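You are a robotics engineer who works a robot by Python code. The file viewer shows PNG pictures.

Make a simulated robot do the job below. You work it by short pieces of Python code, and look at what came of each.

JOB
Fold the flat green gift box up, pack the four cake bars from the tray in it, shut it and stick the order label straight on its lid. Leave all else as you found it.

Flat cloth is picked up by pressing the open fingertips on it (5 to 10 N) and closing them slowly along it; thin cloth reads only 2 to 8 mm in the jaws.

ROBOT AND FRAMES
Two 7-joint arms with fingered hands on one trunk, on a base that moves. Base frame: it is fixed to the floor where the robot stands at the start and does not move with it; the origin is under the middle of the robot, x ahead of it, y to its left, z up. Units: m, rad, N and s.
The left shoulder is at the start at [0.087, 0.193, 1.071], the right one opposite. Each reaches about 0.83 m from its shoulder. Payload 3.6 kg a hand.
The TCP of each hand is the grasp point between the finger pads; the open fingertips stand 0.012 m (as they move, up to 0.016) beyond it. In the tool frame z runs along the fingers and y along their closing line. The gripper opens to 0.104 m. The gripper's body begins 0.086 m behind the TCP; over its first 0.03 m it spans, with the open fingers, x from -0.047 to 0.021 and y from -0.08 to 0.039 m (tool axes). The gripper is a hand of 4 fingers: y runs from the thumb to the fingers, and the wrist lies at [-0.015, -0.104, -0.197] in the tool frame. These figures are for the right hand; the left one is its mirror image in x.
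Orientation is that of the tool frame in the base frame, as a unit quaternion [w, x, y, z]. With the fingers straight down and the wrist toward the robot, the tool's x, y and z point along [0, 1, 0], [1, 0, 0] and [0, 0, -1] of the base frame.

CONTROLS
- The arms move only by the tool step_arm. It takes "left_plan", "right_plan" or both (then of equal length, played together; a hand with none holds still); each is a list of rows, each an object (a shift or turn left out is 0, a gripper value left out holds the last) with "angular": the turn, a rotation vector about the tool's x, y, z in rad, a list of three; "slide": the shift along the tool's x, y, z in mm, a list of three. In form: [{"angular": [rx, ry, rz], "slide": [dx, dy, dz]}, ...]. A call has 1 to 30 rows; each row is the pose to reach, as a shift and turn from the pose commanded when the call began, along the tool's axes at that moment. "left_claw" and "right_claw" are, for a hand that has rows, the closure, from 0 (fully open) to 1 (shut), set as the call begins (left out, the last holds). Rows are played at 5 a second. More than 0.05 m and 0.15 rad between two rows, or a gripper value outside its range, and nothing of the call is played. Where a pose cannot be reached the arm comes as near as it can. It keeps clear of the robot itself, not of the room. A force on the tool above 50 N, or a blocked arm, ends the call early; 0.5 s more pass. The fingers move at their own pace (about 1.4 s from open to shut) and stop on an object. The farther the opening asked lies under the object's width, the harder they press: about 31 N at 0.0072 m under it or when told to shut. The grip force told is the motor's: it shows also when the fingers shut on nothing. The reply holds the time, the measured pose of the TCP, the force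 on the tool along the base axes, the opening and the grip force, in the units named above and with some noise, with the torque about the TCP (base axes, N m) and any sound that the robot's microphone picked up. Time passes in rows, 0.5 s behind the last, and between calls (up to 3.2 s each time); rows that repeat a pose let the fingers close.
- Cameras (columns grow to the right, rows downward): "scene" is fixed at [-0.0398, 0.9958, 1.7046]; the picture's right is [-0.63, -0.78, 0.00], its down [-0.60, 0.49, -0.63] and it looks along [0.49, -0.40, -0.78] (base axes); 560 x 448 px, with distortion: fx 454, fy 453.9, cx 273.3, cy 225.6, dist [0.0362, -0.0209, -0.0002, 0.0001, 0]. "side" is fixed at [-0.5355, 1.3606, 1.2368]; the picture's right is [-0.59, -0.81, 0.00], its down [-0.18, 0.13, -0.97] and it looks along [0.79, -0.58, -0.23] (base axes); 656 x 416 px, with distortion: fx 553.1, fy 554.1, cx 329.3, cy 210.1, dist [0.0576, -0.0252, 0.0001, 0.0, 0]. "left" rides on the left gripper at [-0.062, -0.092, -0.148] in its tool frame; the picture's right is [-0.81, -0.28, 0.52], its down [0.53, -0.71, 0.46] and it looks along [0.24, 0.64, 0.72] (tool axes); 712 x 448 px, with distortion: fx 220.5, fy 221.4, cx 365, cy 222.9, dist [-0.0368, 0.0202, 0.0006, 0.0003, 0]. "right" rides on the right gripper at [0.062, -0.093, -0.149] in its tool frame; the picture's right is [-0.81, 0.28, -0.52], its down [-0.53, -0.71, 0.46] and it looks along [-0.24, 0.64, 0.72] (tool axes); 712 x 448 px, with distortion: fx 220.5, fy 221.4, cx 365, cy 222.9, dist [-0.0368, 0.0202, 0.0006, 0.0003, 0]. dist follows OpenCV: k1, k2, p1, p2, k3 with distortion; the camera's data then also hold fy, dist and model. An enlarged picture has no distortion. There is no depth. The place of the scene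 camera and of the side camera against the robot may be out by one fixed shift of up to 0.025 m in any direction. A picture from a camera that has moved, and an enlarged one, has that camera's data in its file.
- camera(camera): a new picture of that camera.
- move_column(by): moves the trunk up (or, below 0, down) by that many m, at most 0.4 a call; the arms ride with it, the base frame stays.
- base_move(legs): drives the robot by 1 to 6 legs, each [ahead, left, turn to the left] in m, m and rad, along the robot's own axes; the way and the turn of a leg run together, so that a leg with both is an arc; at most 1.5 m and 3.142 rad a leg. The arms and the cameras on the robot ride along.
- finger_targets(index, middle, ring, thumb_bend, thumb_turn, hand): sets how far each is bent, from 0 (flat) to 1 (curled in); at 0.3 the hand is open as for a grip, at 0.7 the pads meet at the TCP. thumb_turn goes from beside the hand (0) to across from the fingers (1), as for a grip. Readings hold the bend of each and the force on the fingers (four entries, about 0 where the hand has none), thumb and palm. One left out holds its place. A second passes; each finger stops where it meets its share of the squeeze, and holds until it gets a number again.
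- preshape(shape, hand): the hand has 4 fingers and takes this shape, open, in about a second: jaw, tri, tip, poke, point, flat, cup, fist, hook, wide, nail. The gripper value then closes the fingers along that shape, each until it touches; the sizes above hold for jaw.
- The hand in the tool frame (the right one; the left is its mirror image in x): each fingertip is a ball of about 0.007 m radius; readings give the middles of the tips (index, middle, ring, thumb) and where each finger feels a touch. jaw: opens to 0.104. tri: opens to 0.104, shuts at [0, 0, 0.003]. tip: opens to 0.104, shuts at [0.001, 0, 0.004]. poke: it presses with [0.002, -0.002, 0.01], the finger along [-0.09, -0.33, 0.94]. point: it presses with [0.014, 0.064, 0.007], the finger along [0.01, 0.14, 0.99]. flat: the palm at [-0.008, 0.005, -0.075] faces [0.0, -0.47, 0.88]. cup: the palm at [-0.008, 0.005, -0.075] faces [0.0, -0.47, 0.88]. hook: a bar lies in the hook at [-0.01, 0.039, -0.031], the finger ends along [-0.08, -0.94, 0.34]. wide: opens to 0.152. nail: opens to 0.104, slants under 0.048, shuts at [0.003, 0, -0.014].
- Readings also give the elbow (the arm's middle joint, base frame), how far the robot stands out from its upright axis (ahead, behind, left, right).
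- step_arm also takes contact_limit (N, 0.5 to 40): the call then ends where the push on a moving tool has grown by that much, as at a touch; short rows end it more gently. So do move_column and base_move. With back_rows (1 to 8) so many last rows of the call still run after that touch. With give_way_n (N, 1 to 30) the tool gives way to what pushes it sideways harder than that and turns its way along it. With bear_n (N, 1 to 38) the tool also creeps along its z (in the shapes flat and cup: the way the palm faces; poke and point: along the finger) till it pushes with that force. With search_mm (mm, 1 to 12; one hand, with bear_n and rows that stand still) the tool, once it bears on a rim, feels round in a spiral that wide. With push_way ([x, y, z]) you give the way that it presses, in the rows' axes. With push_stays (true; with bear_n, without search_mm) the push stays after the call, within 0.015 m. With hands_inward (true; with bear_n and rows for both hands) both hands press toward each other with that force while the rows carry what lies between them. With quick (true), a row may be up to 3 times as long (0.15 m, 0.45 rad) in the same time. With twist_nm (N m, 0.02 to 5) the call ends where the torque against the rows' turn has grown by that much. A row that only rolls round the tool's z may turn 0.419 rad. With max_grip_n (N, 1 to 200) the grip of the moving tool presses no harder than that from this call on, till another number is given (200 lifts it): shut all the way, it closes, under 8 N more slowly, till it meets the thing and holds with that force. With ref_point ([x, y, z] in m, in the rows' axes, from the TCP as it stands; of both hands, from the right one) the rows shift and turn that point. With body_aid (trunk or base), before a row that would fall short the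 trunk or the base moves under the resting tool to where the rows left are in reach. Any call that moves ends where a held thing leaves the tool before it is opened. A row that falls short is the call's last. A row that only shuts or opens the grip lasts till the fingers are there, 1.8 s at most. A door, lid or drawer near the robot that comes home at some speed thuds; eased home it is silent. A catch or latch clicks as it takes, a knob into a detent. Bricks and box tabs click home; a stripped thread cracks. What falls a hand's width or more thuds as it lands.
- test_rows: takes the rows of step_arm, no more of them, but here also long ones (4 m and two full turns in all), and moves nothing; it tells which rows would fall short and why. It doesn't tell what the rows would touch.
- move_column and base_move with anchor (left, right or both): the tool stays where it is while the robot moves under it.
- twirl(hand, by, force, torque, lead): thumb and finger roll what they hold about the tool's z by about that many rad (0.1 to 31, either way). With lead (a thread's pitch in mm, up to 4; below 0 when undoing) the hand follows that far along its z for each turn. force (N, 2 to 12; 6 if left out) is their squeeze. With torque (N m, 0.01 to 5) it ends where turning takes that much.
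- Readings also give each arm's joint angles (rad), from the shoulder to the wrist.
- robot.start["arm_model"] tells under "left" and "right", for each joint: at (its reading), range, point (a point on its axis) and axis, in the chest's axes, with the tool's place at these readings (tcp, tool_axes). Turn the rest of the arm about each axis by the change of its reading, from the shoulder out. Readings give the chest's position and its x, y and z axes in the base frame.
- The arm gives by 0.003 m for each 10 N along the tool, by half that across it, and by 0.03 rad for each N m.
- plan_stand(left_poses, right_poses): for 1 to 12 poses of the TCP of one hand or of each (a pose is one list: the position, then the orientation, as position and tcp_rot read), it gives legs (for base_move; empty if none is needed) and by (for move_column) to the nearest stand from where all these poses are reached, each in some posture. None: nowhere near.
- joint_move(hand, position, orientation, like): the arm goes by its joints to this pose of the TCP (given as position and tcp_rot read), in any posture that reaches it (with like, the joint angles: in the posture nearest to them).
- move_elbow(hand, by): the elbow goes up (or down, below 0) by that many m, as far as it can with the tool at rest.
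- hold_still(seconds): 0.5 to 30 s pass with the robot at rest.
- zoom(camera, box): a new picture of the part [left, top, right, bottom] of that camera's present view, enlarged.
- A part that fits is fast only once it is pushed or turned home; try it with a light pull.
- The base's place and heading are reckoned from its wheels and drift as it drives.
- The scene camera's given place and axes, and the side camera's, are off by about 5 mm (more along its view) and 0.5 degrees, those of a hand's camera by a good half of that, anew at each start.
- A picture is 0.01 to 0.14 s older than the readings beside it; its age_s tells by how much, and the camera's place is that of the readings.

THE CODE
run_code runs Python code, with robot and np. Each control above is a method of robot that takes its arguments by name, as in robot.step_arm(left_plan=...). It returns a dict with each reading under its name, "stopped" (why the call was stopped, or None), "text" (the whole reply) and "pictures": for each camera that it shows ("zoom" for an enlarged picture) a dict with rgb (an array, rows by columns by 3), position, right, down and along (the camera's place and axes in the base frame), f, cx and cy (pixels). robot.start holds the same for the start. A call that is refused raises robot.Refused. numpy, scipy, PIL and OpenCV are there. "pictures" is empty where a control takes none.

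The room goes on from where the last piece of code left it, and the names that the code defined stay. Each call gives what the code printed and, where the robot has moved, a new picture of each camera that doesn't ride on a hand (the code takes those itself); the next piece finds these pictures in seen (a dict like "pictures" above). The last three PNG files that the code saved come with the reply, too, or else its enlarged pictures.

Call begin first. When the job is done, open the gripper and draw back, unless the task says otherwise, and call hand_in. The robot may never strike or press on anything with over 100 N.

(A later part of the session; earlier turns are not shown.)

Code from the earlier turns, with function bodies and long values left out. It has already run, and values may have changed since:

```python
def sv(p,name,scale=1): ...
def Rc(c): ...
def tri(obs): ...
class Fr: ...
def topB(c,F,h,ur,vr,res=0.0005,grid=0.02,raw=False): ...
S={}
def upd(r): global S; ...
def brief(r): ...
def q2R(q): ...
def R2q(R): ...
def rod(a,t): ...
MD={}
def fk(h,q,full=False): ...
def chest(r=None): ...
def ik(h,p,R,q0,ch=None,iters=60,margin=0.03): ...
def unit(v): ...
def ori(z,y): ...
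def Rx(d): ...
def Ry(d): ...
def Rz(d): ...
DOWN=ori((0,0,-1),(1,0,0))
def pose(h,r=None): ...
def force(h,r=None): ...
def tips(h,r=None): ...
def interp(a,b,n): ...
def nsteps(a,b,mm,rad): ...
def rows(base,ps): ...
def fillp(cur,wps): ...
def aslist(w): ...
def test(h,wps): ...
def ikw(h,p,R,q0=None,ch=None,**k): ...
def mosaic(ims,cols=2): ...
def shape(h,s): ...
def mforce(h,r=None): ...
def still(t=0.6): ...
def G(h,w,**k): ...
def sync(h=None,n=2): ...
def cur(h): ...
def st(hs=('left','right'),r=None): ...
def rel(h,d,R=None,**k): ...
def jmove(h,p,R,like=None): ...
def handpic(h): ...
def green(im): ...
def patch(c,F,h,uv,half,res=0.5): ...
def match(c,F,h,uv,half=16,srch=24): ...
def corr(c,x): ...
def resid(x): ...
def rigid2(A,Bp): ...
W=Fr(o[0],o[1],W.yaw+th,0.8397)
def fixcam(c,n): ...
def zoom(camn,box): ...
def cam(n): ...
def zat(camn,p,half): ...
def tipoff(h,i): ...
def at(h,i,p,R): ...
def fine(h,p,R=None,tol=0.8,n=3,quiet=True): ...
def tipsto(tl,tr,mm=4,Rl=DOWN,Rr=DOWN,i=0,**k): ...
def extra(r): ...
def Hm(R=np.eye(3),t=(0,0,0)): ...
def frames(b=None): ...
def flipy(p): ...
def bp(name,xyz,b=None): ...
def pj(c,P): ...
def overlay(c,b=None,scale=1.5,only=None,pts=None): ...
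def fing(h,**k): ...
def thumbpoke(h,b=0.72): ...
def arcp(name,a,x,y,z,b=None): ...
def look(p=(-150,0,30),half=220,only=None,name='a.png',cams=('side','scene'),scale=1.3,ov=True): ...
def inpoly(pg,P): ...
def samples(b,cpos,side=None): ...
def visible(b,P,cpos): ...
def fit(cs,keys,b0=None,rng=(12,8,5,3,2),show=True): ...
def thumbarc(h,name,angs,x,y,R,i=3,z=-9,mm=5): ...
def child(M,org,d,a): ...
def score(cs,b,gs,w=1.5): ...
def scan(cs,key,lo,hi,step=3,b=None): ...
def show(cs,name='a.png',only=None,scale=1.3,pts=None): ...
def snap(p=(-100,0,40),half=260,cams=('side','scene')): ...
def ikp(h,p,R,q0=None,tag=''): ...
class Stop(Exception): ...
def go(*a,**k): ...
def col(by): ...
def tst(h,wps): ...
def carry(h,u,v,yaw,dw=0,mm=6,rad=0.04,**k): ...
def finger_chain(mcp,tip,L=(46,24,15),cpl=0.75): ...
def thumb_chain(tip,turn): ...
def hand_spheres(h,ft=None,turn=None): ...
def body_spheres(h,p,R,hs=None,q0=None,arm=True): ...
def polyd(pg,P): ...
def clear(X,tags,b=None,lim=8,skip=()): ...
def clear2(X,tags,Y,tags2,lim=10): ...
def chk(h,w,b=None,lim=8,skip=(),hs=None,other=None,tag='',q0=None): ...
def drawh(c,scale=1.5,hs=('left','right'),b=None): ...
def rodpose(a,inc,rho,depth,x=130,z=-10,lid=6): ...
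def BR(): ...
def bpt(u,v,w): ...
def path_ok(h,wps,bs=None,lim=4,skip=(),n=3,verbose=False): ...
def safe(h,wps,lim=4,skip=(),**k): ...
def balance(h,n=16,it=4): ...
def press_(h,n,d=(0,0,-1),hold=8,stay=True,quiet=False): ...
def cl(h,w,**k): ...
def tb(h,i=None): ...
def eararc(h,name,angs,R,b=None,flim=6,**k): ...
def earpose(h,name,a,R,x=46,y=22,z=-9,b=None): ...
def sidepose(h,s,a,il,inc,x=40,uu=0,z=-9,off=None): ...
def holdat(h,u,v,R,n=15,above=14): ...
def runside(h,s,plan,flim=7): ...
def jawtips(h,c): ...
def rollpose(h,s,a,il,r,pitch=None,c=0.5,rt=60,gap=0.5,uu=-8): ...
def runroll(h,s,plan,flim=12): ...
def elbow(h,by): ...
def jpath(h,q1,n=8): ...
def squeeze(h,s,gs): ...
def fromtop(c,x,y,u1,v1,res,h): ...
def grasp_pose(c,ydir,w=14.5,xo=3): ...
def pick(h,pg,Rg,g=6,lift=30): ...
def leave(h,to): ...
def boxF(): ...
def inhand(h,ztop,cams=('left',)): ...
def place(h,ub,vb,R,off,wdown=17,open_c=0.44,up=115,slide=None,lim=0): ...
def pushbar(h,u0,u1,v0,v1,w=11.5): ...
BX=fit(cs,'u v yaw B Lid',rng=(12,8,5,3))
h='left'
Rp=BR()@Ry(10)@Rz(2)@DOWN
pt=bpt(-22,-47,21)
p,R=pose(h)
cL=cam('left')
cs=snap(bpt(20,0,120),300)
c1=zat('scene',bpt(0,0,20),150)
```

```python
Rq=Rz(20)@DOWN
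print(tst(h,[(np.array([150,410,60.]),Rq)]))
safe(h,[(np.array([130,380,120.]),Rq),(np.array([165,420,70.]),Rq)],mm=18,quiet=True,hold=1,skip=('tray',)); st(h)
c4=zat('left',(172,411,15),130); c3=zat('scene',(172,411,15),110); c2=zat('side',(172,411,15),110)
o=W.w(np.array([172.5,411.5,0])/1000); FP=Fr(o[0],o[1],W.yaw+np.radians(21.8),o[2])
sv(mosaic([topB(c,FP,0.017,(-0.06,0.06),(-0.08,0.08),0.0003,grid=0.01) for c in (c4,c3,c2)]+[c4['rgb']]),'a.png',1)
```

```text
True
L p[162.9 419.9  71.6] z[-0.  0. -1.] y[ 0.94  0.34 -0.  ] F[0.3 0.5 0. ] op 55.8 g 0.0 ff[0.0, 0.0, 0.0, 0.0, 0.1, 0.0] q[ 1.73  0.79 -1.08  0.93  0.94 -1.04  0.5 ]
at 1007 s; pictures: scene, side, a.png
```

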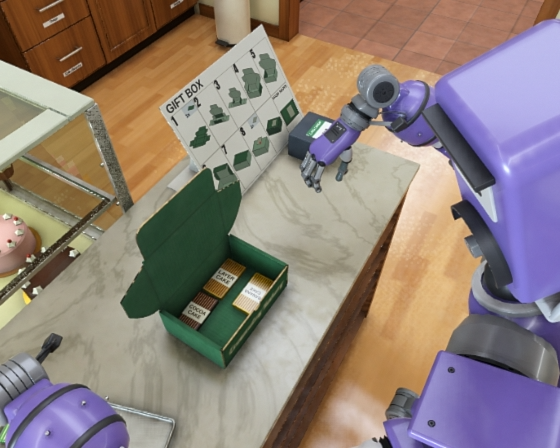

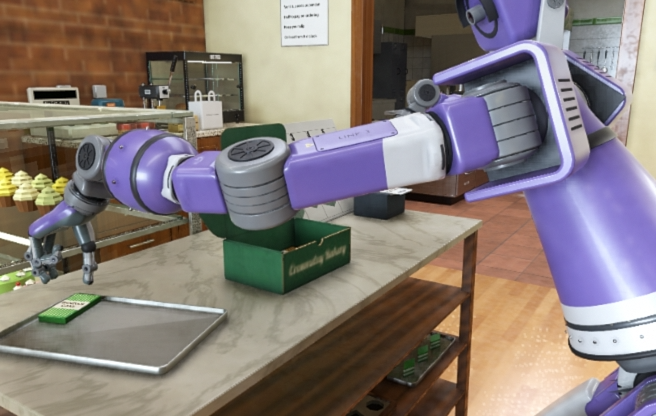

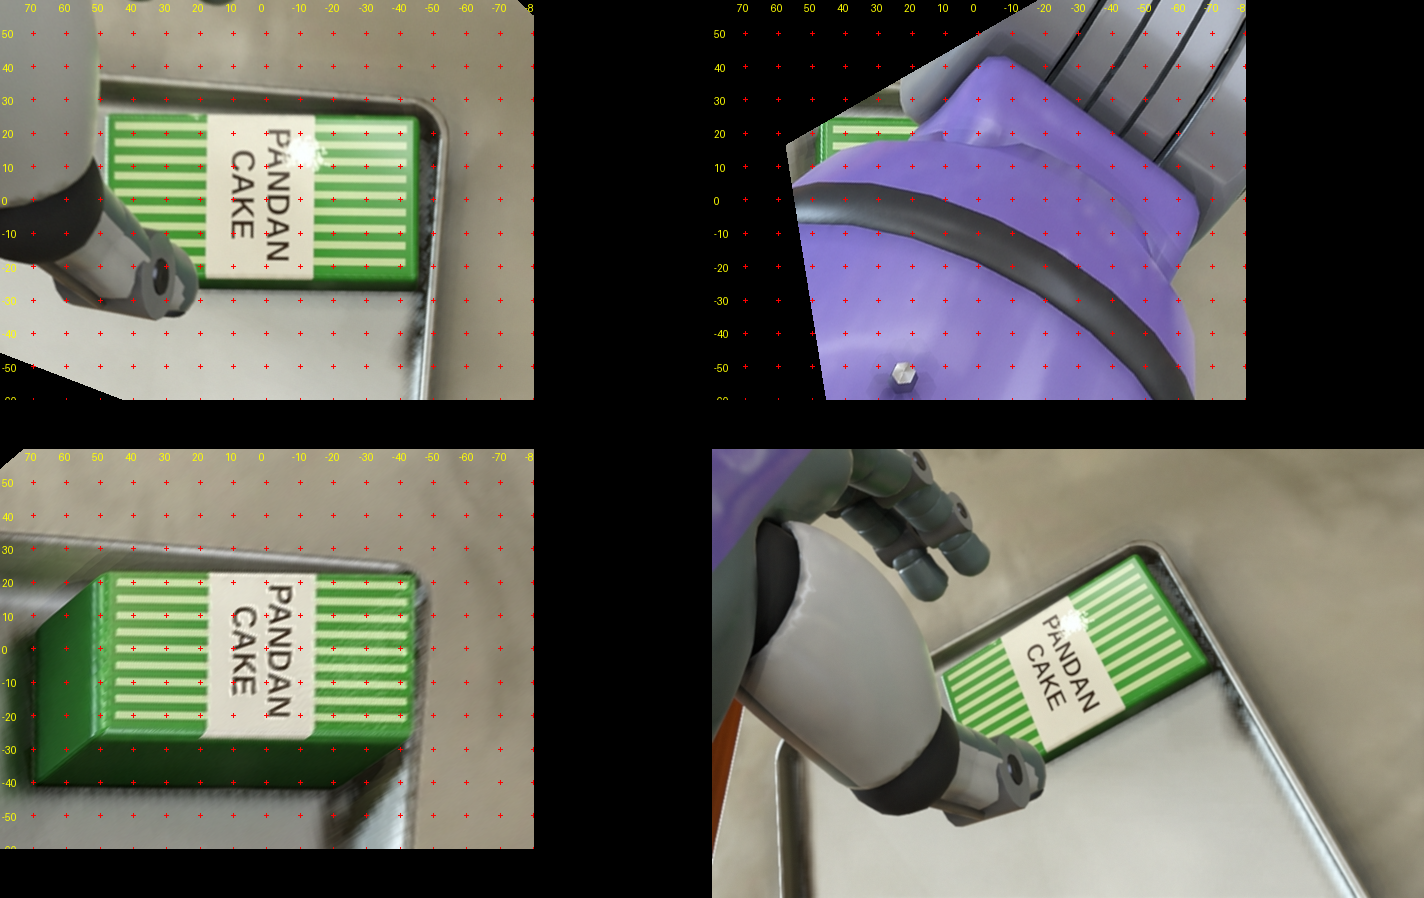

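```python
Rq=Rz(21.8)@DOWN; FPo=np.array([172.5,411.5,0]); Q=Rz(21.8)
G(h,(None,None),c=0.2,hold=4,quiet=True); ft=np.array(S['left_fingertips'])*1000; print(ft)
mid=(ft[0]+ft[1])/2
def fp(u,v,w): return (FPo+Q@np.array([u,v,w])-Rq@mid,Rq)
G(h,fp(30,17,34),mm=10,quiet=True,hold=1); fine(h,*fp(30,17,31))
print(((tips(h)-FPo)@Q).round(1))
r=cl(h,fp(30,17,15),mm=1.5,contact_limit=1.5,hold=0); still(0.5); print(((tips(h)-FPo)@Q).round(1),S['left_finger forces'],S['left_touch'])
sv(zat('left',(172,411,15),130)['rgb'],'a.png',1)
```

```text
[[ -8.2  49.3   4.1]
 [  9.   48.3   4. ]
 [ 25.4  -7.1 -55.5]
 [  0.3 -50.1   3.4]]
[[ 31.1   8.2  30.4]
 [ 30.1  25.4  30.6]
 [-25.3  41.6  90.2]
 [-68.3  16.6  31.2]]
  >> stopped in row 9 (left hand): the force on the tool changed by as much as was asked; the commanded pose now lies on the row's line, as far along as th
Traceback (most recent call last):
  File "code120", line 7, in <module>
    r=cl(h,fp(30,17,15),mm=1.5,contact_limit=1.5,hold=0); still(0.5); print(((tips(h)-FPo)@Q).round(1),S['left_finger forces'],S['left_touch'])
                                                                                                                               ~^^^^^^^^^^^^^^
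KeyError: 'left_touch'
at 1015 s; pictures: scene, side
```

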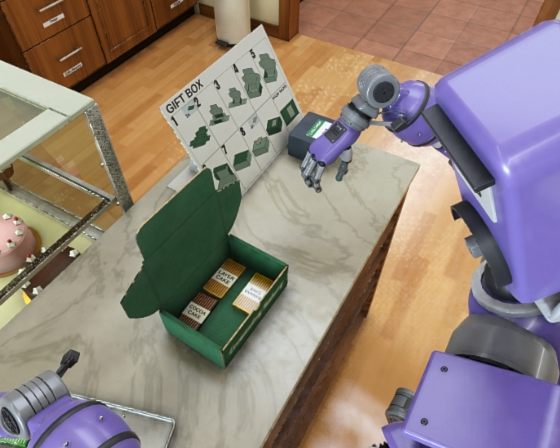

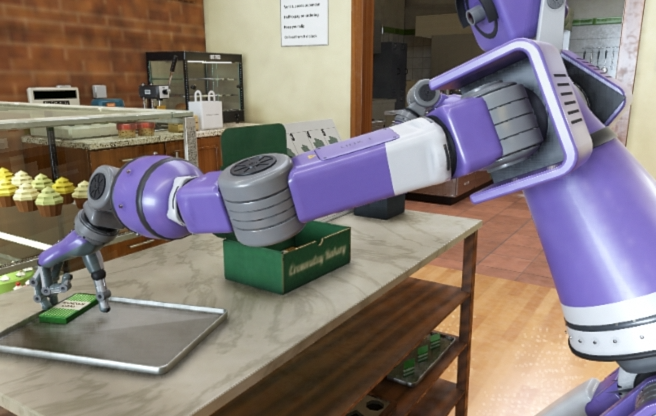

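```python
print(((tips(h)-FPo)@Q).round(1),S['left_finger forces'],S.get('left_touch'))
sv(mosaic([zat('left',(185,425,15),70)['rgb'],zat('side',(185,425,15),70)['rgb']]),'a.png',1)
```

```text
[[ 28.9   8.4  21.8]
 [ 30.2  25.7  21.8]
 [-26.   41.3  80.8]
 [-69.1  16.4  22. ]] [0.2, 0.3, 0.0, 0.0, 0.0, 0.1] None
at 1015 s; pictures: a.png
```

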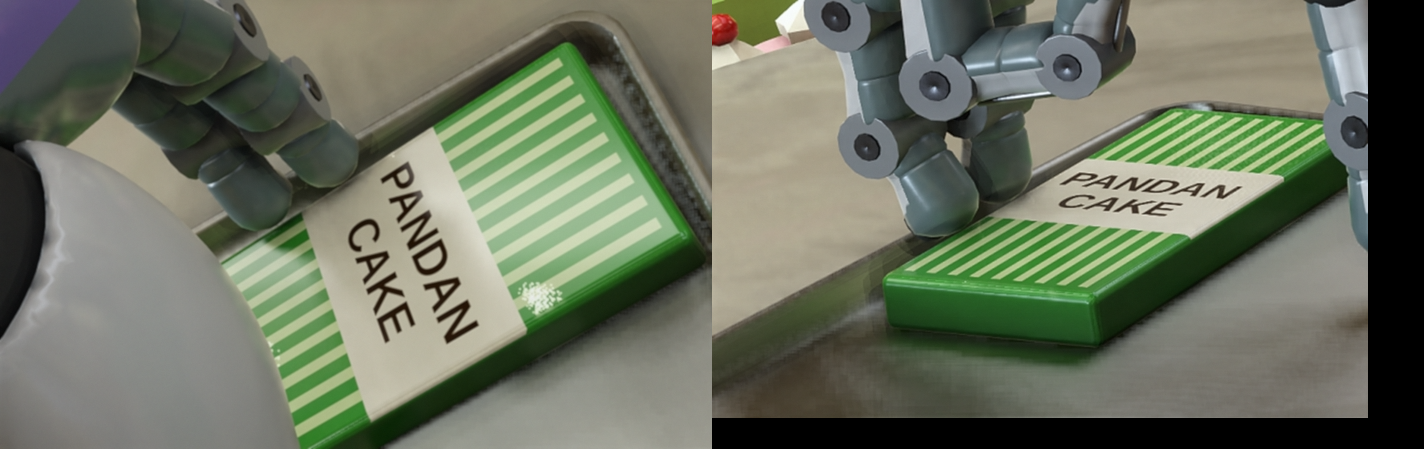

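```python
for (u,v,w) in ((25,17.5,20.5),(20,19,17),(12,22,14.5)):
    cl(h,fp(u,v,w),mm=1.5,hold=1); print(((tips(h)-FPo)@Q).round(1)[:2].tolist(),S['left_finger forces'],force(h).round(1))
sv(mosaic([zat('left',(175,415,15),90)['rgb'],zat('side',(175,415,15),90)['rgb']]),'a.png',1)
```

```text
[[23.9, 6.9, 21.6], [25.3, 26.6, 21.9]] [0.3, 0.3, 0.0, 0.0, 0.1, 0.0] [0.6 0.3 0.4]
[[18.6, 11.4, 14.5], [19.8, 31.1, 14.8]] [0.1, 0.0, 0.1, 0.0, 0.0, 0.0] [-0.4 -0.  -0.4]
[[11.6, 11.5, 16.2], [12.7, 31.2, 16.7]] [0.1, 0.0, 0.1, 0.1, 0.0, 0.1] [-0.3 -0.5 -1.1]
at 1019 s; pictures: scene, side, a.png
```

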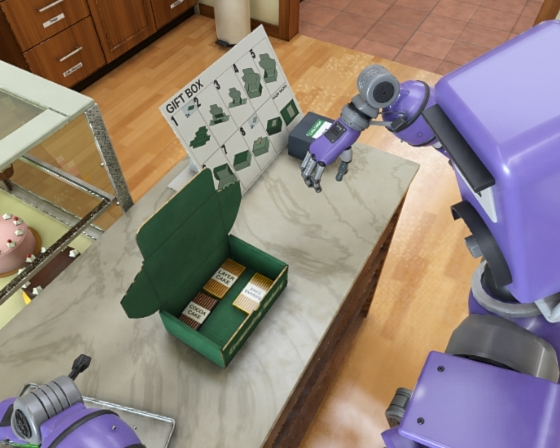

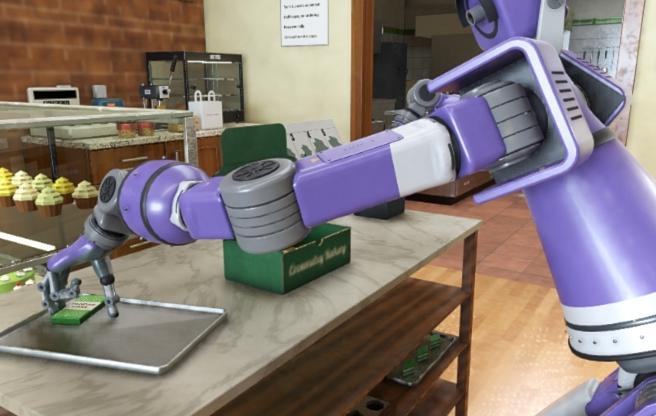

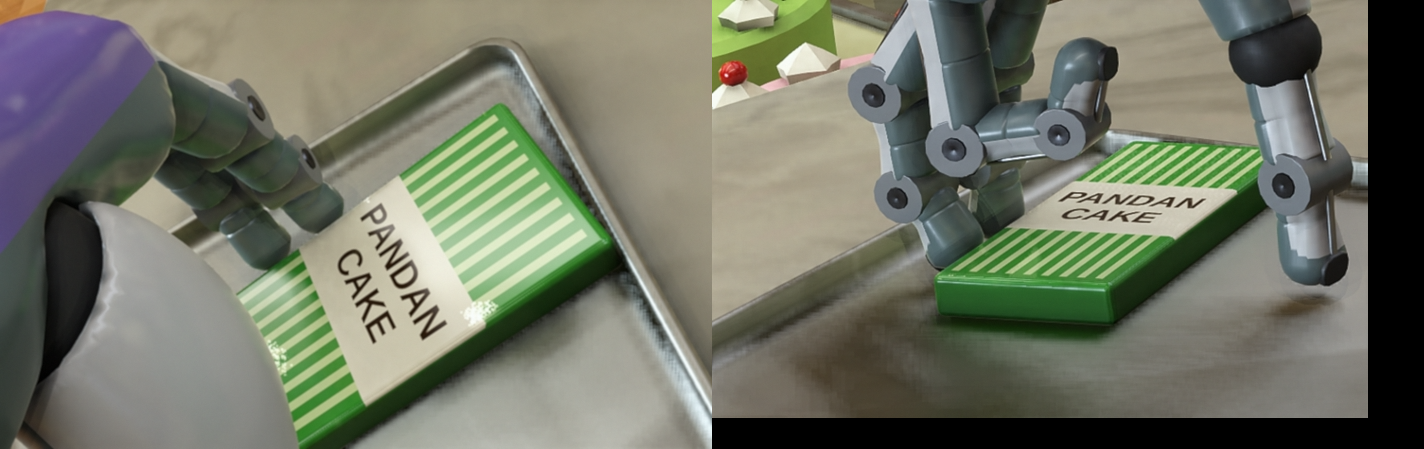

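```python
p,R=pose(h); cl(h,[(p+Q@[3,0,4],R),(p+Q@[3,0,22],R)],mm=6,hold=0)
cP=FPo+Q@[-19,5,0]; pg,Rg=grasp_pose(cP,Rz(26)[:2,0],w=16.5,xo=0)
G(h,(pg+[0,0,24],Rg),c=0.42,hold=3,quiet=True); fine(h,pg+[0,0,22],Rg); print(np.array(S['left_fingertips'])*1000, pose(h)[0])
sv(inhand(h,pose(h)[0][2]-17.5,('left','side')),'a.png',1)
```

```text
[[ -8.1  37.    3.8]
 [  8.9  37.3   3.8]
 [ 25.7  -6.7 -54.8]
 [ -0.5 -36.9   2.8]] [152.89554768 409.31083031  39.1       ]
at 1022 s; pictures: scene, side, a.png
```

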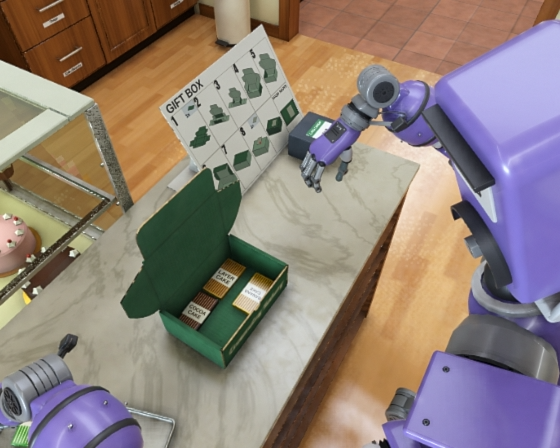

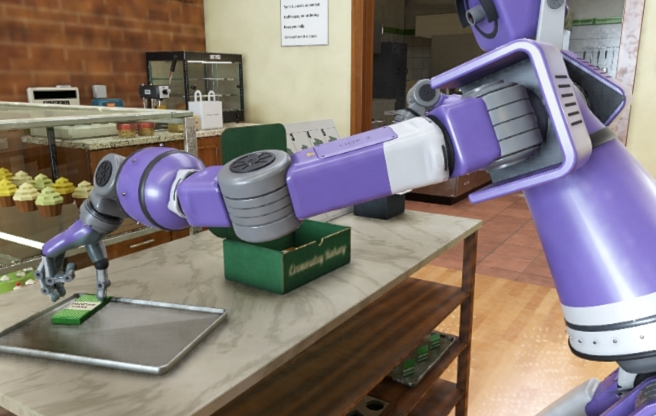

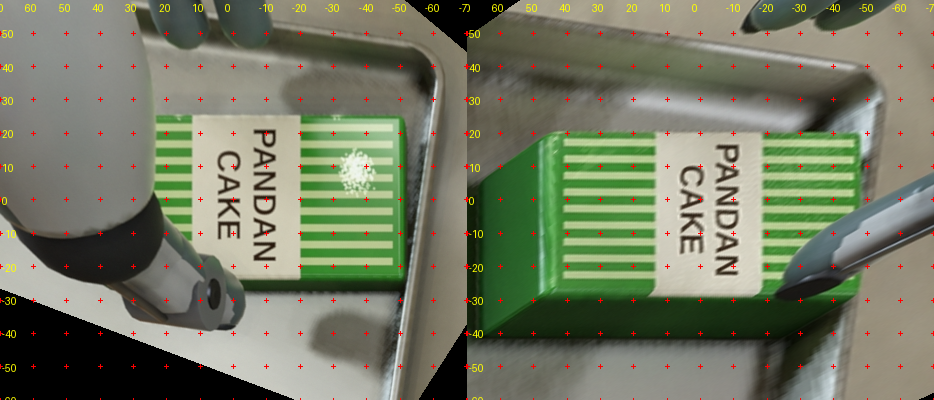

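```python
pick(h,pg+Rg[:,0]*(-3.0)+Rg[:,1]*(-0.5),Rg,g=6,lift=35); print(S['left_opening'],S['left_finger forces'],np.array(S['left_fingertips'])*1000)
sv(inhand(h,-0.5,('left','side')),'a.png',1)
for ub in (-18,-22):
    for t in (4,8,10):
        chk(h,(bpt(ub,47,19),BR()@Ry(t)@DOWN),lim=10,skip=('floor','counter'),tag=f'{ub} {t}')
```

```text
>> stopped in row 13 (left hand): the force on the tool changed by as much as was asked; the commanded pose now lies on the row's line, as far along as t
down at [153.7 407.3  16.6] [0.0, 0.5, 0.0, 0.0, 0.0, 0.0] [None, [0.0129, 0.0373, 0.0126], None, None]
L p[154.1 407.8  16.8] z[ 0. -0. -1.] y[0.9  0.44 0.  ] F[0.1 0.3 0.2] op 44.6 g 6.4 ff[3.2, 3.3, 0.1, 0.0, 6.3, 0.0] q[ 1.63  0.79 -1.11  0.99  0.83 -1.    0.73]
[[-0.009, 0.0227, 0.0037], [0.0088, 0.0233, 0.004], None, [0.0, -0.0273, 0.0024]]
L p[155.5 407.1  54.2] z[ 0. -0. -1.] y[0.9  0.44 0.  ] F[ 0.1 -0.4 -0.4] op 43.8 g 5.8 ff[3.2, 3.2, 0.0, 0.0, 6.5, 0.1] q[ 1.68  0.81 -1.09  1.03  0.84 -1.08  0.71]
[[-0.009, 0.0231, 0.0044], [0.0086, 0.0235, 0.0037], None, [-0.0005, -0.0269, 0.0025]]
0.0438 [3.2, 3.2, 0.0, 0.0, 6.5, 0.1] [[ -9.   27.2   3.6]
 [  9.2  28.5   3.4]
 [ 24.9  -4.5 -64.8]
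 [ -0.4 -32.5   2.9]]
-18 4 l [-27.  90.  19.]  {'F': (0.9, 'thumb1')}
-18 8 l [-27.  90.  19.]  {'F': (4.6, 'thumb1')}
-18 10 l [-27.  90.  19.]  {'F': (6.5, 'thumb1')}
-22 4 l [-31.  90.  19.]  {'F': (-3.1, 'thumb1')}
-22 8 l [-31.  90.  19.]  {'F': (0.6, 'thumb1')}
-22 10 l [-31.  90.  19.]  {'F': (2.5, 'thumb1')}
at 1032 s; pictures: scene, side, a.png
```

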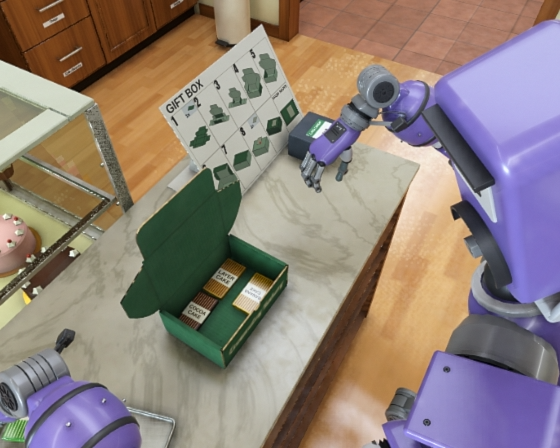

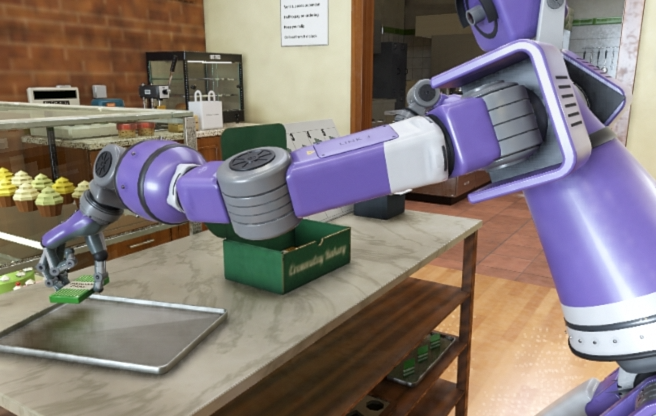

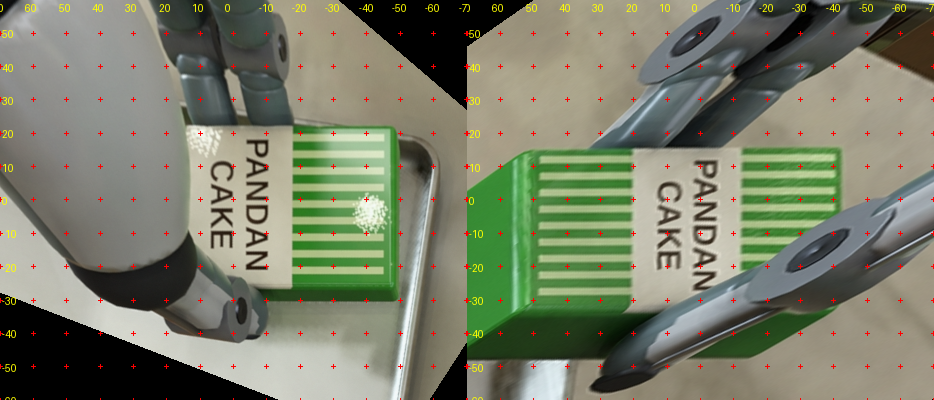

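```python
safe(h,[(np.array([80,380,130.]),Rz(12)@DOWN),(bpt(-10,250,145),BR()@DOWN),(bpt(-15,47,140),BR()@DOWN)],mm=16,quiet=True,hold=1,skip=('tray',))
Rp=BR()@Ry(8)@DOWN
pt=bpt(-20,47.5,20); 
safe(h,[(pt+[4,0,100],Rp),(pt+[0,0,30],Rp)],mm=12,quiet=True,hold=1,lim=0); fine(h,pt+[0,0,17],Rp); print(tb(h),S['left_finger forces'])
c4=cam('left')
sv(mosaic([topB(c4,boxF(),0.0175,(-0.09,0.09),(-0.125,0.125),0.0004),zat('left',bpt(0,27,20),110)['rgb']]),'a.png',1)
```

```text
[[  6.9  38.9  30.4]
 [  7.9  56.1  30.2]
 [-15.   72.9 103.7]
 [-52.   48.1  39.3]] [3.1, 3.3, 0.0, 0.0, 6.5, 0.1]
at 1042 s; pictures: scene, side, a.png
```

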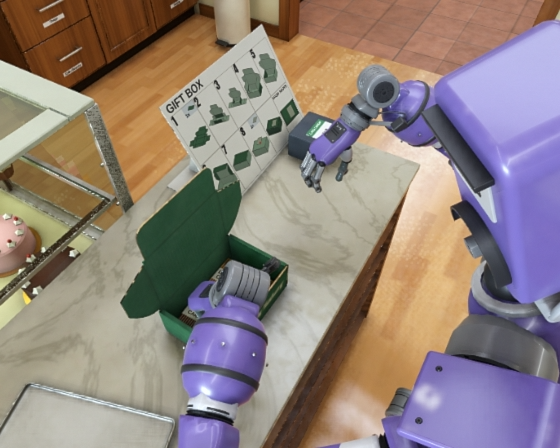

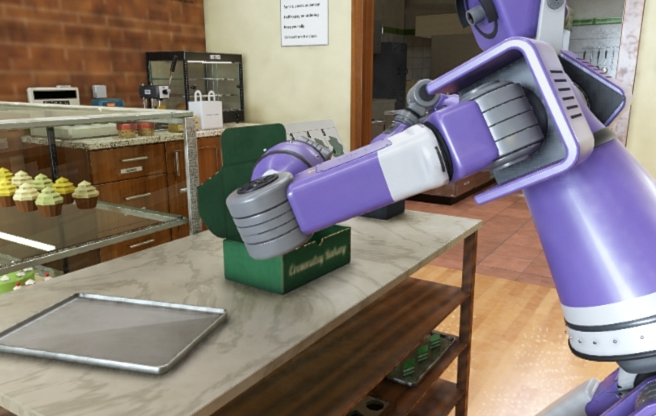

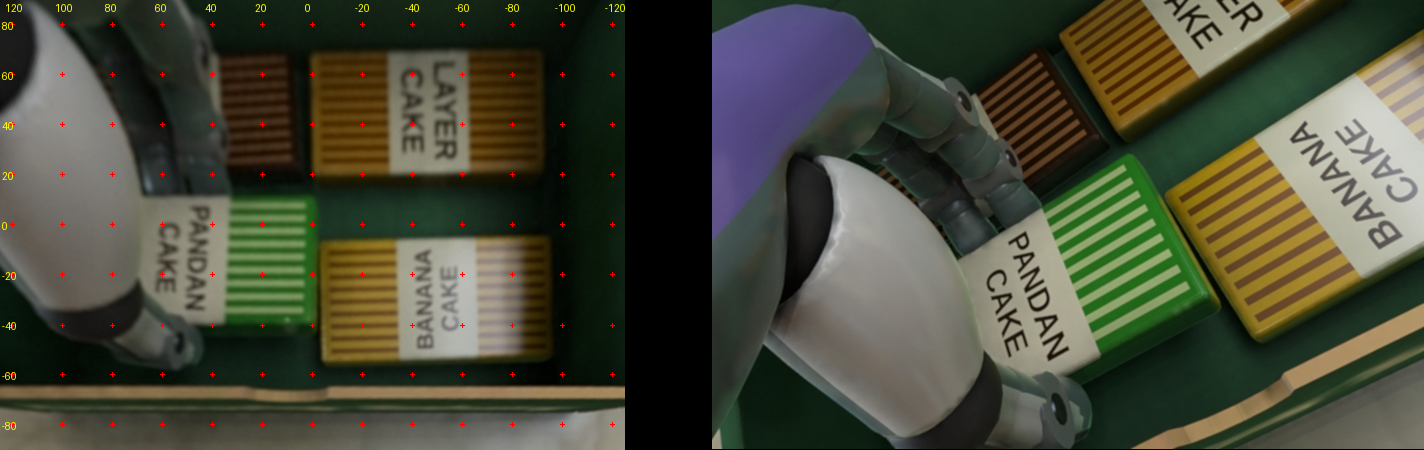

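```python
r=G(h,(pt+[0,0,-4],Rp),mm=2,contact_limit=2.0,quiet=True); still(0.5); print(tb(h).tolist(),mforce(h).round(1),S['left_finger forces'],S.get('left_touch'),pose(h)[0])
if pose(h)[0][2]>24: raise Stop('high')
# slide back a little so that the finger backs seat COCOA against the back wall
p,R=pose(h); cl(h,(p+BR()@[3,0,0.8],R),mm=1.5,hold=1); print(tb(h).tolist(),S['left_finger forces'])
G(h,(None,None),c=0.48,hold=5,quiet=True); print('open',S[h+'_opening'],S[h+'_finger forces'],tb(h).tolist())
p,R=pose(h); cl(h,[(p+BR()@[1,0,18],R),(p+BR()@[5,0,50],R),(p+BR()@[5,0,120],R)],mm=10,hold=0)
G(h,(bpt(-10,30,150),BR()@DOWN),mm=18,quiet=True,hold=1); cL=cam('left')
G(h,(bpt(-10,130,150),BR()@DOWN),mm=18,quiet=True,hold=1); cL2=cam('left')
safe(h,[(np.array([-10,320,150.]),DOWN)],mm=22,quiet=True)
cs=snap(bpt(20,0,120),300); BX.update(fit(cs,'u v yaw B Lid DL DR T'))
c1=zat('scene',bpt(0,0,20),150)
sv(mosaic([topB(c,boxF(),0.0175,(-0.09,0.09),(-0.125,0.125),0.0004) for c in (c1,cL,cL2)]),'a.png',1)
```

```text
>> stopped in row 9 (left hand): the force on the tool changed by as much as was asked; the commanded pose now lies on the row's line, as far along as th
[[7.7, 37.2, 15.8], [8.7, 54.4, 15.5], [-14.2, 71.2, 89.1], [-51.2, 46.3, 24.7]] [-0.2 -0.1  0.1] [3.4, 3.2, 0.0, 0.0, 6.5, 0.1] [[-0.0089, 0.0222, 0.0039], [0.0097, 0.0234, 0.0035], None, [-0.0001, -0.027, 0.0031]] [-27.76557355  89.36214805  23.1       ]
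[[9.2, 36.1, 18.5], [10.2, 53.3, 18.2], [-12.6, 70.1, 91.8], [-49.7, 45.2, 27.4]] [3.3, 3.8, 0.1, 0.0, 6.7, 0.0]
open 0.0563 [0.0, 2.0, 0.1, 0.0, 0.0, 0.0] [[14.6, 35.8, 17.4], [14.7, 53.9, 16.9], [-13.4, 69.8, 91.8], [-54.4, 44.7, 26.6]]
fit u=-9.3(0.2) v=43.1(0.2) yaw=-2.6(0.1) B=86.7(0.4) Lid=1.1(0.6) DL=2.9(0.9) DR=-0.0(0.6) T=0.0(0.6) n [89, 232] med 0.45
at 1055 s; pictures: scene, side, a.png
```

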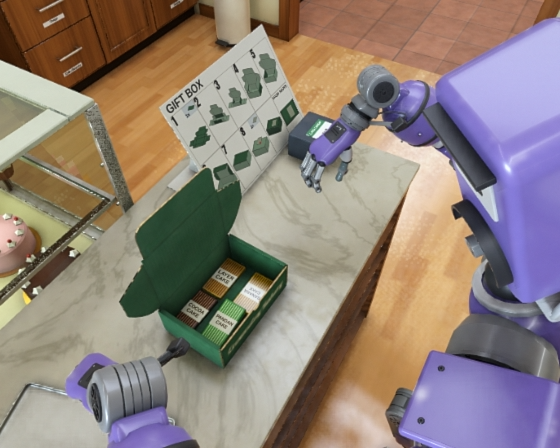

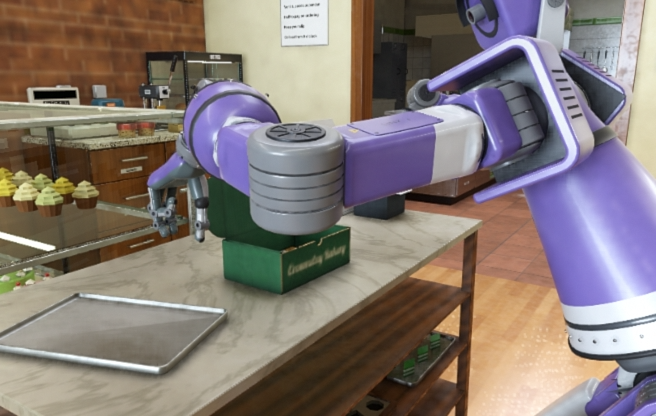

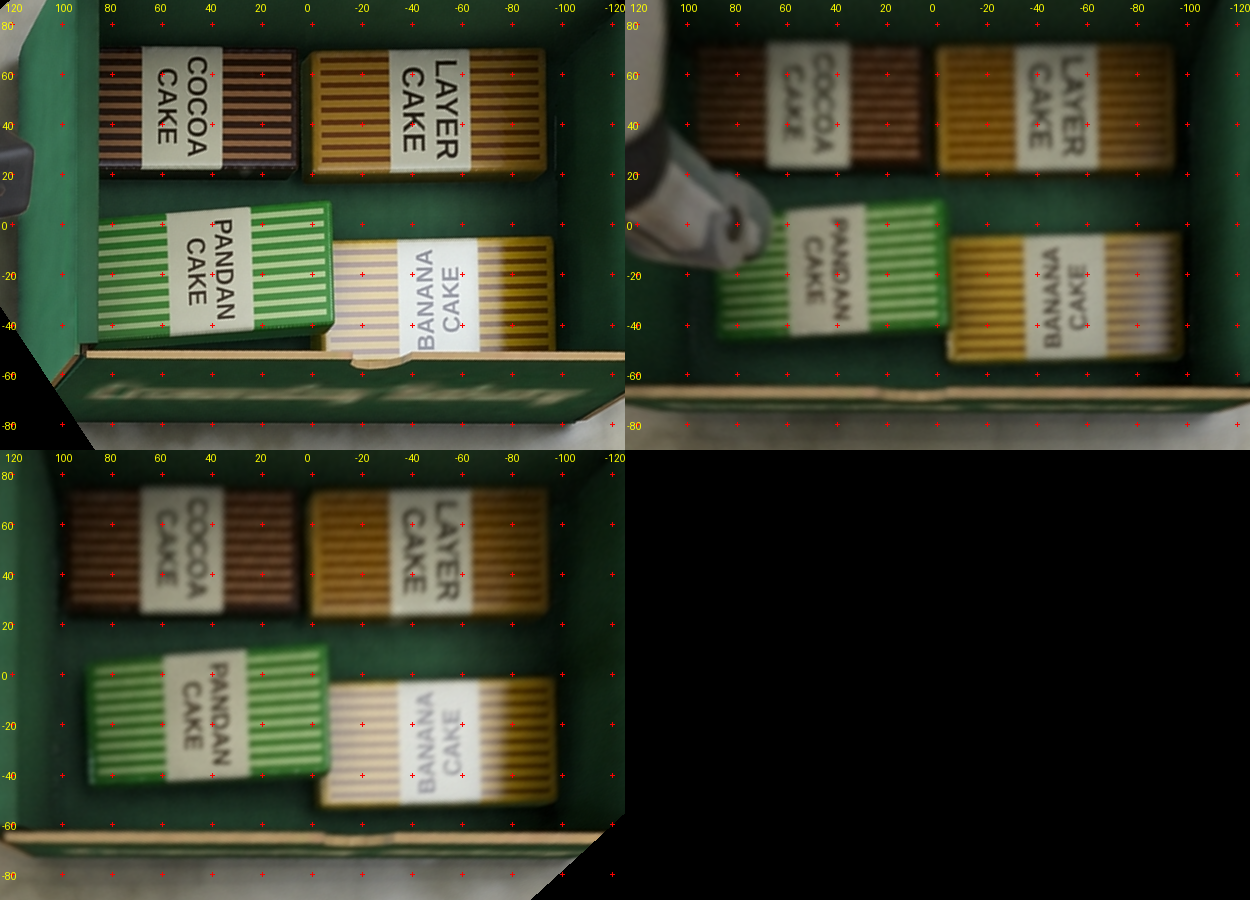

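```python
shape(h,'poke'); still(1.0); print(np.array(S['left_fingertips'])*1000,S['left_bend'])
sv(zat('scene',bpt(-20,0,20),70)['rgb'],'a.png',1)
for tag,tp in (('shift',(-20,-15,26)),('ban',(-63,-50,13)),('pan',(-55,45,13))):
    for yaw in (-30,-60,-90):
        for lean in (10,20):
            R=BR()@Ry(lean)@Rz(yaw)@DOWN@Rx(-10)
            chk(h,at(h,0,bpt(*tp),R),lim=9,skip=('floor','counter'),tag=f'{tag} {yaw} {lean}')
print((DOWN@Rx(-10))@np.array([0.09,-0.33,0.94]))
```

```text
[[ -2.4   0.    2.4]
 [  9.1  -3.7 -47. ]
 [ 25.5  -6.9 -55.2]
 [ -6.   -3.1 -40.7]] [0.71, 0.93, 0.95, 1.0, 1.0]
shift -30 10 l [-29.  31.  28.]  {'F': (-3.1, 'thumb1')}
shift -30 20 l [-28.  31.  28.]  {'F': (7.5, 'thumb1')}
shift -60 10 l [-28.  31.  28.]  {}
shift -60 20 l [-27.  31.  28.]  {}
shift -90 10 l [-27.  29.  28.]  {'DL': (8.5, 'forearm')}
shift -90 20 l [-27.  29.  27.]  {'Lid': (-12.7, 'forearm'), 'T': (7.2, 'forearm'), 'DL': (-21.1, 'forearm')}
ban -30 10 l [-73.  -2.  15.]  {'F': (-8.2, 'thumb3')}
ban -30 20 l [-73.  -2.  15.]  {'F': (-10.0, 'thumb2')}
ban -60 10 l [-72.  -2.  15.]  {'F': (-10.0, 'thumb2')}
ban -60 20 l [-72.  -2.  15.]  {'F': (-12.8, 'thumb1')}
ban -90 10 l [-72.  -4.  15.]  {'F': (2.6, 'thumb2')}
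ban -90 20 l [-71.  -4.  14.]  {'F': (3.9, 'index3')}
pan -30 10 l [-61.  93.  15.]  {'F': (-10.0, 'thumb2')}
pan -30 20 l [-61.  93.  15.]  {'F': (-10.0, 'thumb2')}
pan -60 10 l [-60.  92.  15.]  {'F': (-13.6, 'thumb1'), 'FL': (1.7, 'thumb1'), 'SL': (4.9, 'thumb1'), 'PL': (1.6, 'thumb1'), 'IL': (-2.4, 'thumb1')}
pan -60 20 l [-60.  92.  15.]  {'F': (-8.2, 'thumb1'), 'FL': (1.1, 'thumb1'), 'SL': (4.8, 'thumb1'), 'PL': (1.4, 'thumb1'), 'IL': (-4.2, 'thumb1')}
pan -90 10 l [-59.  91.  15.]  {'FL': (-7.5, 'thumb1'), 'SL': (-3.9, 'thumb1'), 'PL': (-4.0, 'thumb1'), 'IL': (-12.9, 'thumb1')}
pan -90 20 l [-59.  91.  14.]  {'FL': (-7.5, 'thumb1'), 'SL': (-3.9, 'thumb1'), 'PL': (-3.7, 'thumb1'), 'IL': (-12.9, 'thumb1')}
[-0.16175727  0.09       -0.98302319]
at 1058 s; pictures: scene, side, a.png
```

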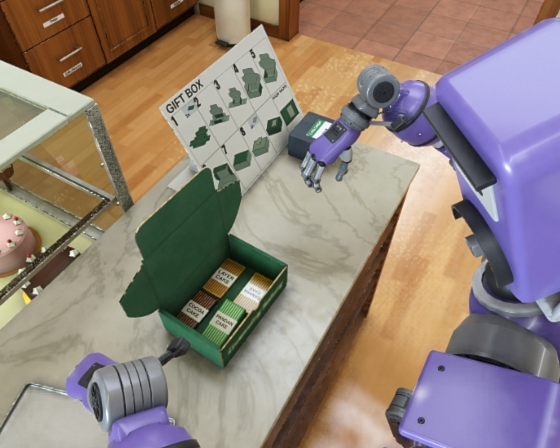

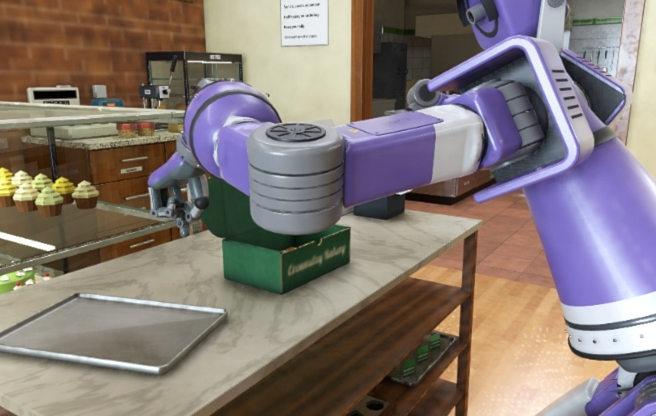

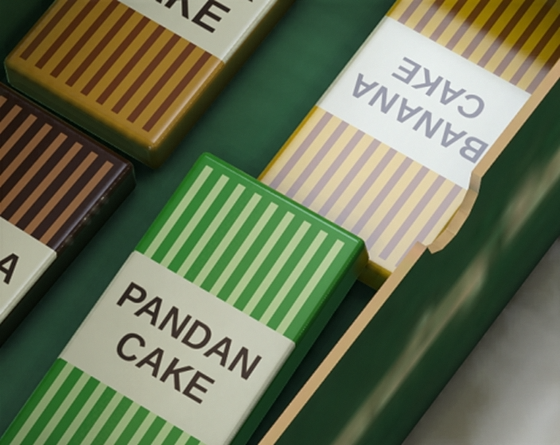

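```python
def minclear(h,w,b=None,skip=('floor','counter'),hs=None,q0=None,ex=None):
    X,tags,q=body_spheres(h,np.array(w[0],float),w[1],hs,q0)
    if ex:
        k=[i for i,t in enumerate(tags) if t not in ex]; X=X[k]; tags=[tags[i] for i in k]
    c=clear(X,tags,b,40,skip); e=ikw(h,w[0],w[1],q,iters=12)[1]; rg=MD[h]['rg']; m=np.minimum(q-rg[:,0],rg[:,1]-q).min()
    if not c: return 40,None,e,m
    k=min(c,key=lambda k:c[k][0]); return c[k][0],(k,c[k][1]),e,m
hs=hand_spheres(h)
for tag,tps in (('shift',[(-18,-18,26),(-18,-7,26)]),('ban',[(-63,-50,13),(-36,-50,13)]),('pan',[(-54,46,13),(-36,46,13)])):
    out=[]
    for yaw in (-60,-70,-80,-90,-100):
        for lean in (0,5,10,15):
            for tl in (-10,0,10,20):
                R=BR()@Ry(lean)@Rz(yaw)@DOWN@Rx(tl)
                rs=[minclear(h,at(h,0,bpt(*tp),R),hs=hs,ex=('index3',)) for tp in tps]
                if max(r[2] for r in rs)<0.002: out.append((min(r[0] for r in rs),yaw,lean,tl,[r[1] for r in rs],round(min(r[3] for r in rs),2)))
    out.sort(key=lambda x:-x[0]); print(tag); [print('  ',o) for o in out[:5]]
```

```text
shift
   (39.4, -90, 0, 0, [('Lid', 'forearm'), ('Lid', 'forearm')], np.float64(0.82))
   (37.2, -80, 5, 0, [('F', 'thumb1'), ('F', 'thumb1')], np.float64(0.84))
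   (37.0, -90, 0, -10, [('DL', 'forearm'), ('DL', 'forearm')], np.float64(0.91))
   (34.9, -80, 0, 10, [('F', 'thumb1'), ('F', 'thumb1')], np.float64(0.75))
   (34.9, -80, 5, -10, [('F', 'thumb1'), ('F', 'thumb1')], np.float64(0.94))
ban
   (4.5, -90, 15, -10, [('F', 'index2'), ('Lid', 'forearm')], np.float64(0.78))
   (4.1, -90, 15, 0, [('F', 'index2'), ('Lid', 'forearm')], np.float64(0.68))
   (3.1, -90, 10, 0, [('F', 'index2'), ('IR', 'middle1')], np.float64(0.75))
   (2.6, -90, 10, -10, [('F', 'thumb2'), ('IR', 'middle1')], np.float64(0.85))
   (1.8, -80, 15, 0, [('F', 'thumb1'), ('IR', 'middle1')], np.float64(0.76))
pan
   (11.8, -80, 10, 20, [('F', 'thumb2'), ('IL', 'thumb1')], np.float64(0.52))
   (11.5, -90, 10, 20, [('F', 'index2'), ('IL', 'thumb1')], np.float64(0.49))
   (11.1, -70, 15, 20, [('F', 'thumb1'), ('Lid', 'forearm')], np.float64(0.48))
   (9.1, -60, 15, 20, [('F', 'thumb1'), ('Lid', 'forearm')], np.float64(0.49))
   (8.9, -90, 5, 20, [('F', 'index1'), ('IL', 'thumb1')], np.float64(0.55))
at 1058 s; pictures: none, as the robot has not moved
```

```python
R=BR()@Ry(5)@Rz(-80)@DOWN
safe(h,[(bpt(-40,200,160),BR()@Rz(-40)@DOWN),at(h,0,bpt(-25,0,150),R),at(h,0,bpt(-16,-20,50),R)],mm=16,quiet=True,hold=1)
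fine(h,*at(h,0,bpt(-16,-20,34),R)); cl(h,at(h,0,bpt(-16,-20,27.5),R),mm=3); print(tb(h,0),S['left_finger forces'])
for v in (-12,-5):
    cl(h,at(h,0,bpt(-16,v,27),R),mm=2,hold=1); print(tb(h,0),S['left_finger forces'])
p,_=pose(h); cl(h,(p+BR()@[0,-4,20],R),mm=6,hold=1)
c4=cam('left')
sv(mosaic([topB(c4,boxF(),0.0175,(-0.09,0.09),(-0.125,0.125),0.0004),zat('left',bpt(-10,0,20),110)['rgb']]),'a.png',1)
```

```text
[-16.3 -20.6  25.6] [0.0, 0.0, 0.1, 0.1, 0.1, 0.1]
[-16.3 -11.4  27.4] [0.0, 0.1, 0.1, 0.1, 0.1, 0.1]
[-15.6  -6.2  27.1] [0.0, 0.0, 0.0, 0.0, 0.0, 0.0]
at 1070 s; pictures: scene, side, a.png
```

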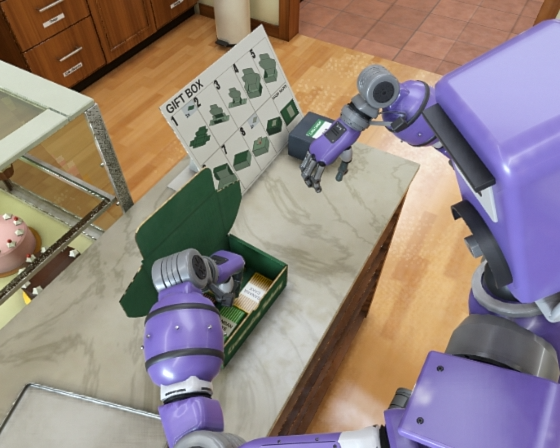

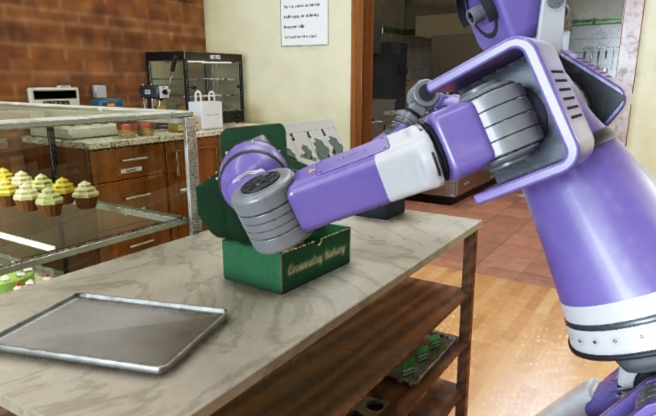

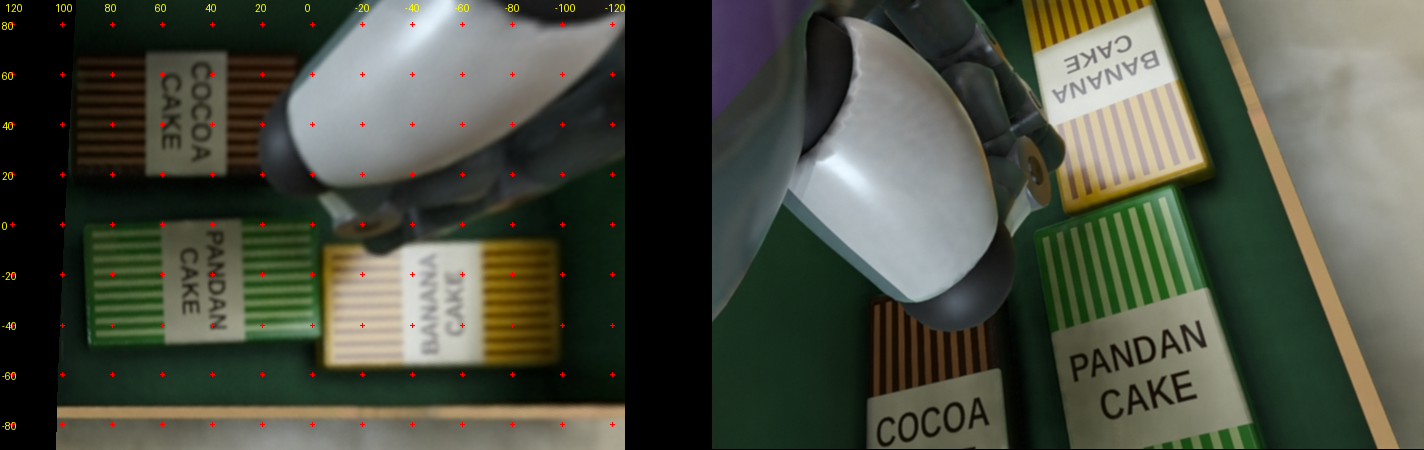

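```python
def poke_push(h,R,a,b,w=13.5,steps=3):
    ws=[at(h,0,bpt(a[0],a[1],36),R),at(h,0,bpt(a[0],a[1],w),R),at(h,0,bpt(b[0],b[1],w),R)]
    if not tst(h,ws): raise Stop('reach')
    path_ok(h,ws,lim=2,skip=('floor','counter'))
    G(h,ws[0],mm=8,rad=0.06,quiet=True,hold=1); fine(h,*at(h,0,bpt(a[0],a[1],30),R))
    r=cl(h,ws[1],mm=2,contact_limit=2.0,hold=0); still(0.5); print(tb(h,0),S[h+'_finger forces'])
    if tb(h,0)[2]>w+6: raise Stop('high')
    for t in np.arange(1,steps+1)/steps:
        cl(h,at(h,0,bpt(a[0]+(b[0]-a[0])*t,a[1]+(b[1]-a[1])*t,w),R),mm=2.5,hold=1); print(tb(h,0),S[h+'_finger forces'])
    p,_=pose(h); cl(h,[(p+BR()@[-4,0,2],R),(p+BR()@[-6,0,28],R)],mm=6,hold=0)
poke_push(h,BR()@Ry(10)@Rz(-82)@DOWN@Rx(20),(-56.5,47),(-38,47))
R=BR()@Ry(13)@Rz(-90)@DOWN@Rx(-5)
G(h,at(h,0,bpt(-45,-20,45),R),mm=8,rad=0.06,quiet=True)
G(h,at(h,0,bpt(-60,-48,40),R),mm=8,rad=0.06,quiet=True); fine(h,*at(h,0,bpt(-63,-48,32),R))
c4=cam('left')
sv(mosaic([topB(c4,boxF(),0.0175,(-0.09,0.09),(-0.125,0.125),0.0004),zat('left',bpt(-50,-30,20),90)['rgb']]),'a.png',1); print(tb(h,0),S['left_finger forces'])
```

```text
[-57.5  47.5  13.9] [0.0, 0.0, 0.0, 0.1, 0.0, 0.0]
[-49.8  46.8  13.1] [0.2, 0.0, 0.0, 0.0, 0.0, 0.1]
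[-42.2  49.2  12.2] [0.1, 0.1, 0.0, 0.0, 0.0, 0.1]
[-39.1  46.6  16.7] [0.1, 0.1, 0.1, 0.1, 0.0, 0.1]
[-62.3 -49.5  31. ] [0.0, 0.0, 0.0, 0.0, 0.2, 0.1]
at 1086 s; pictures: scene, side, a.png
```

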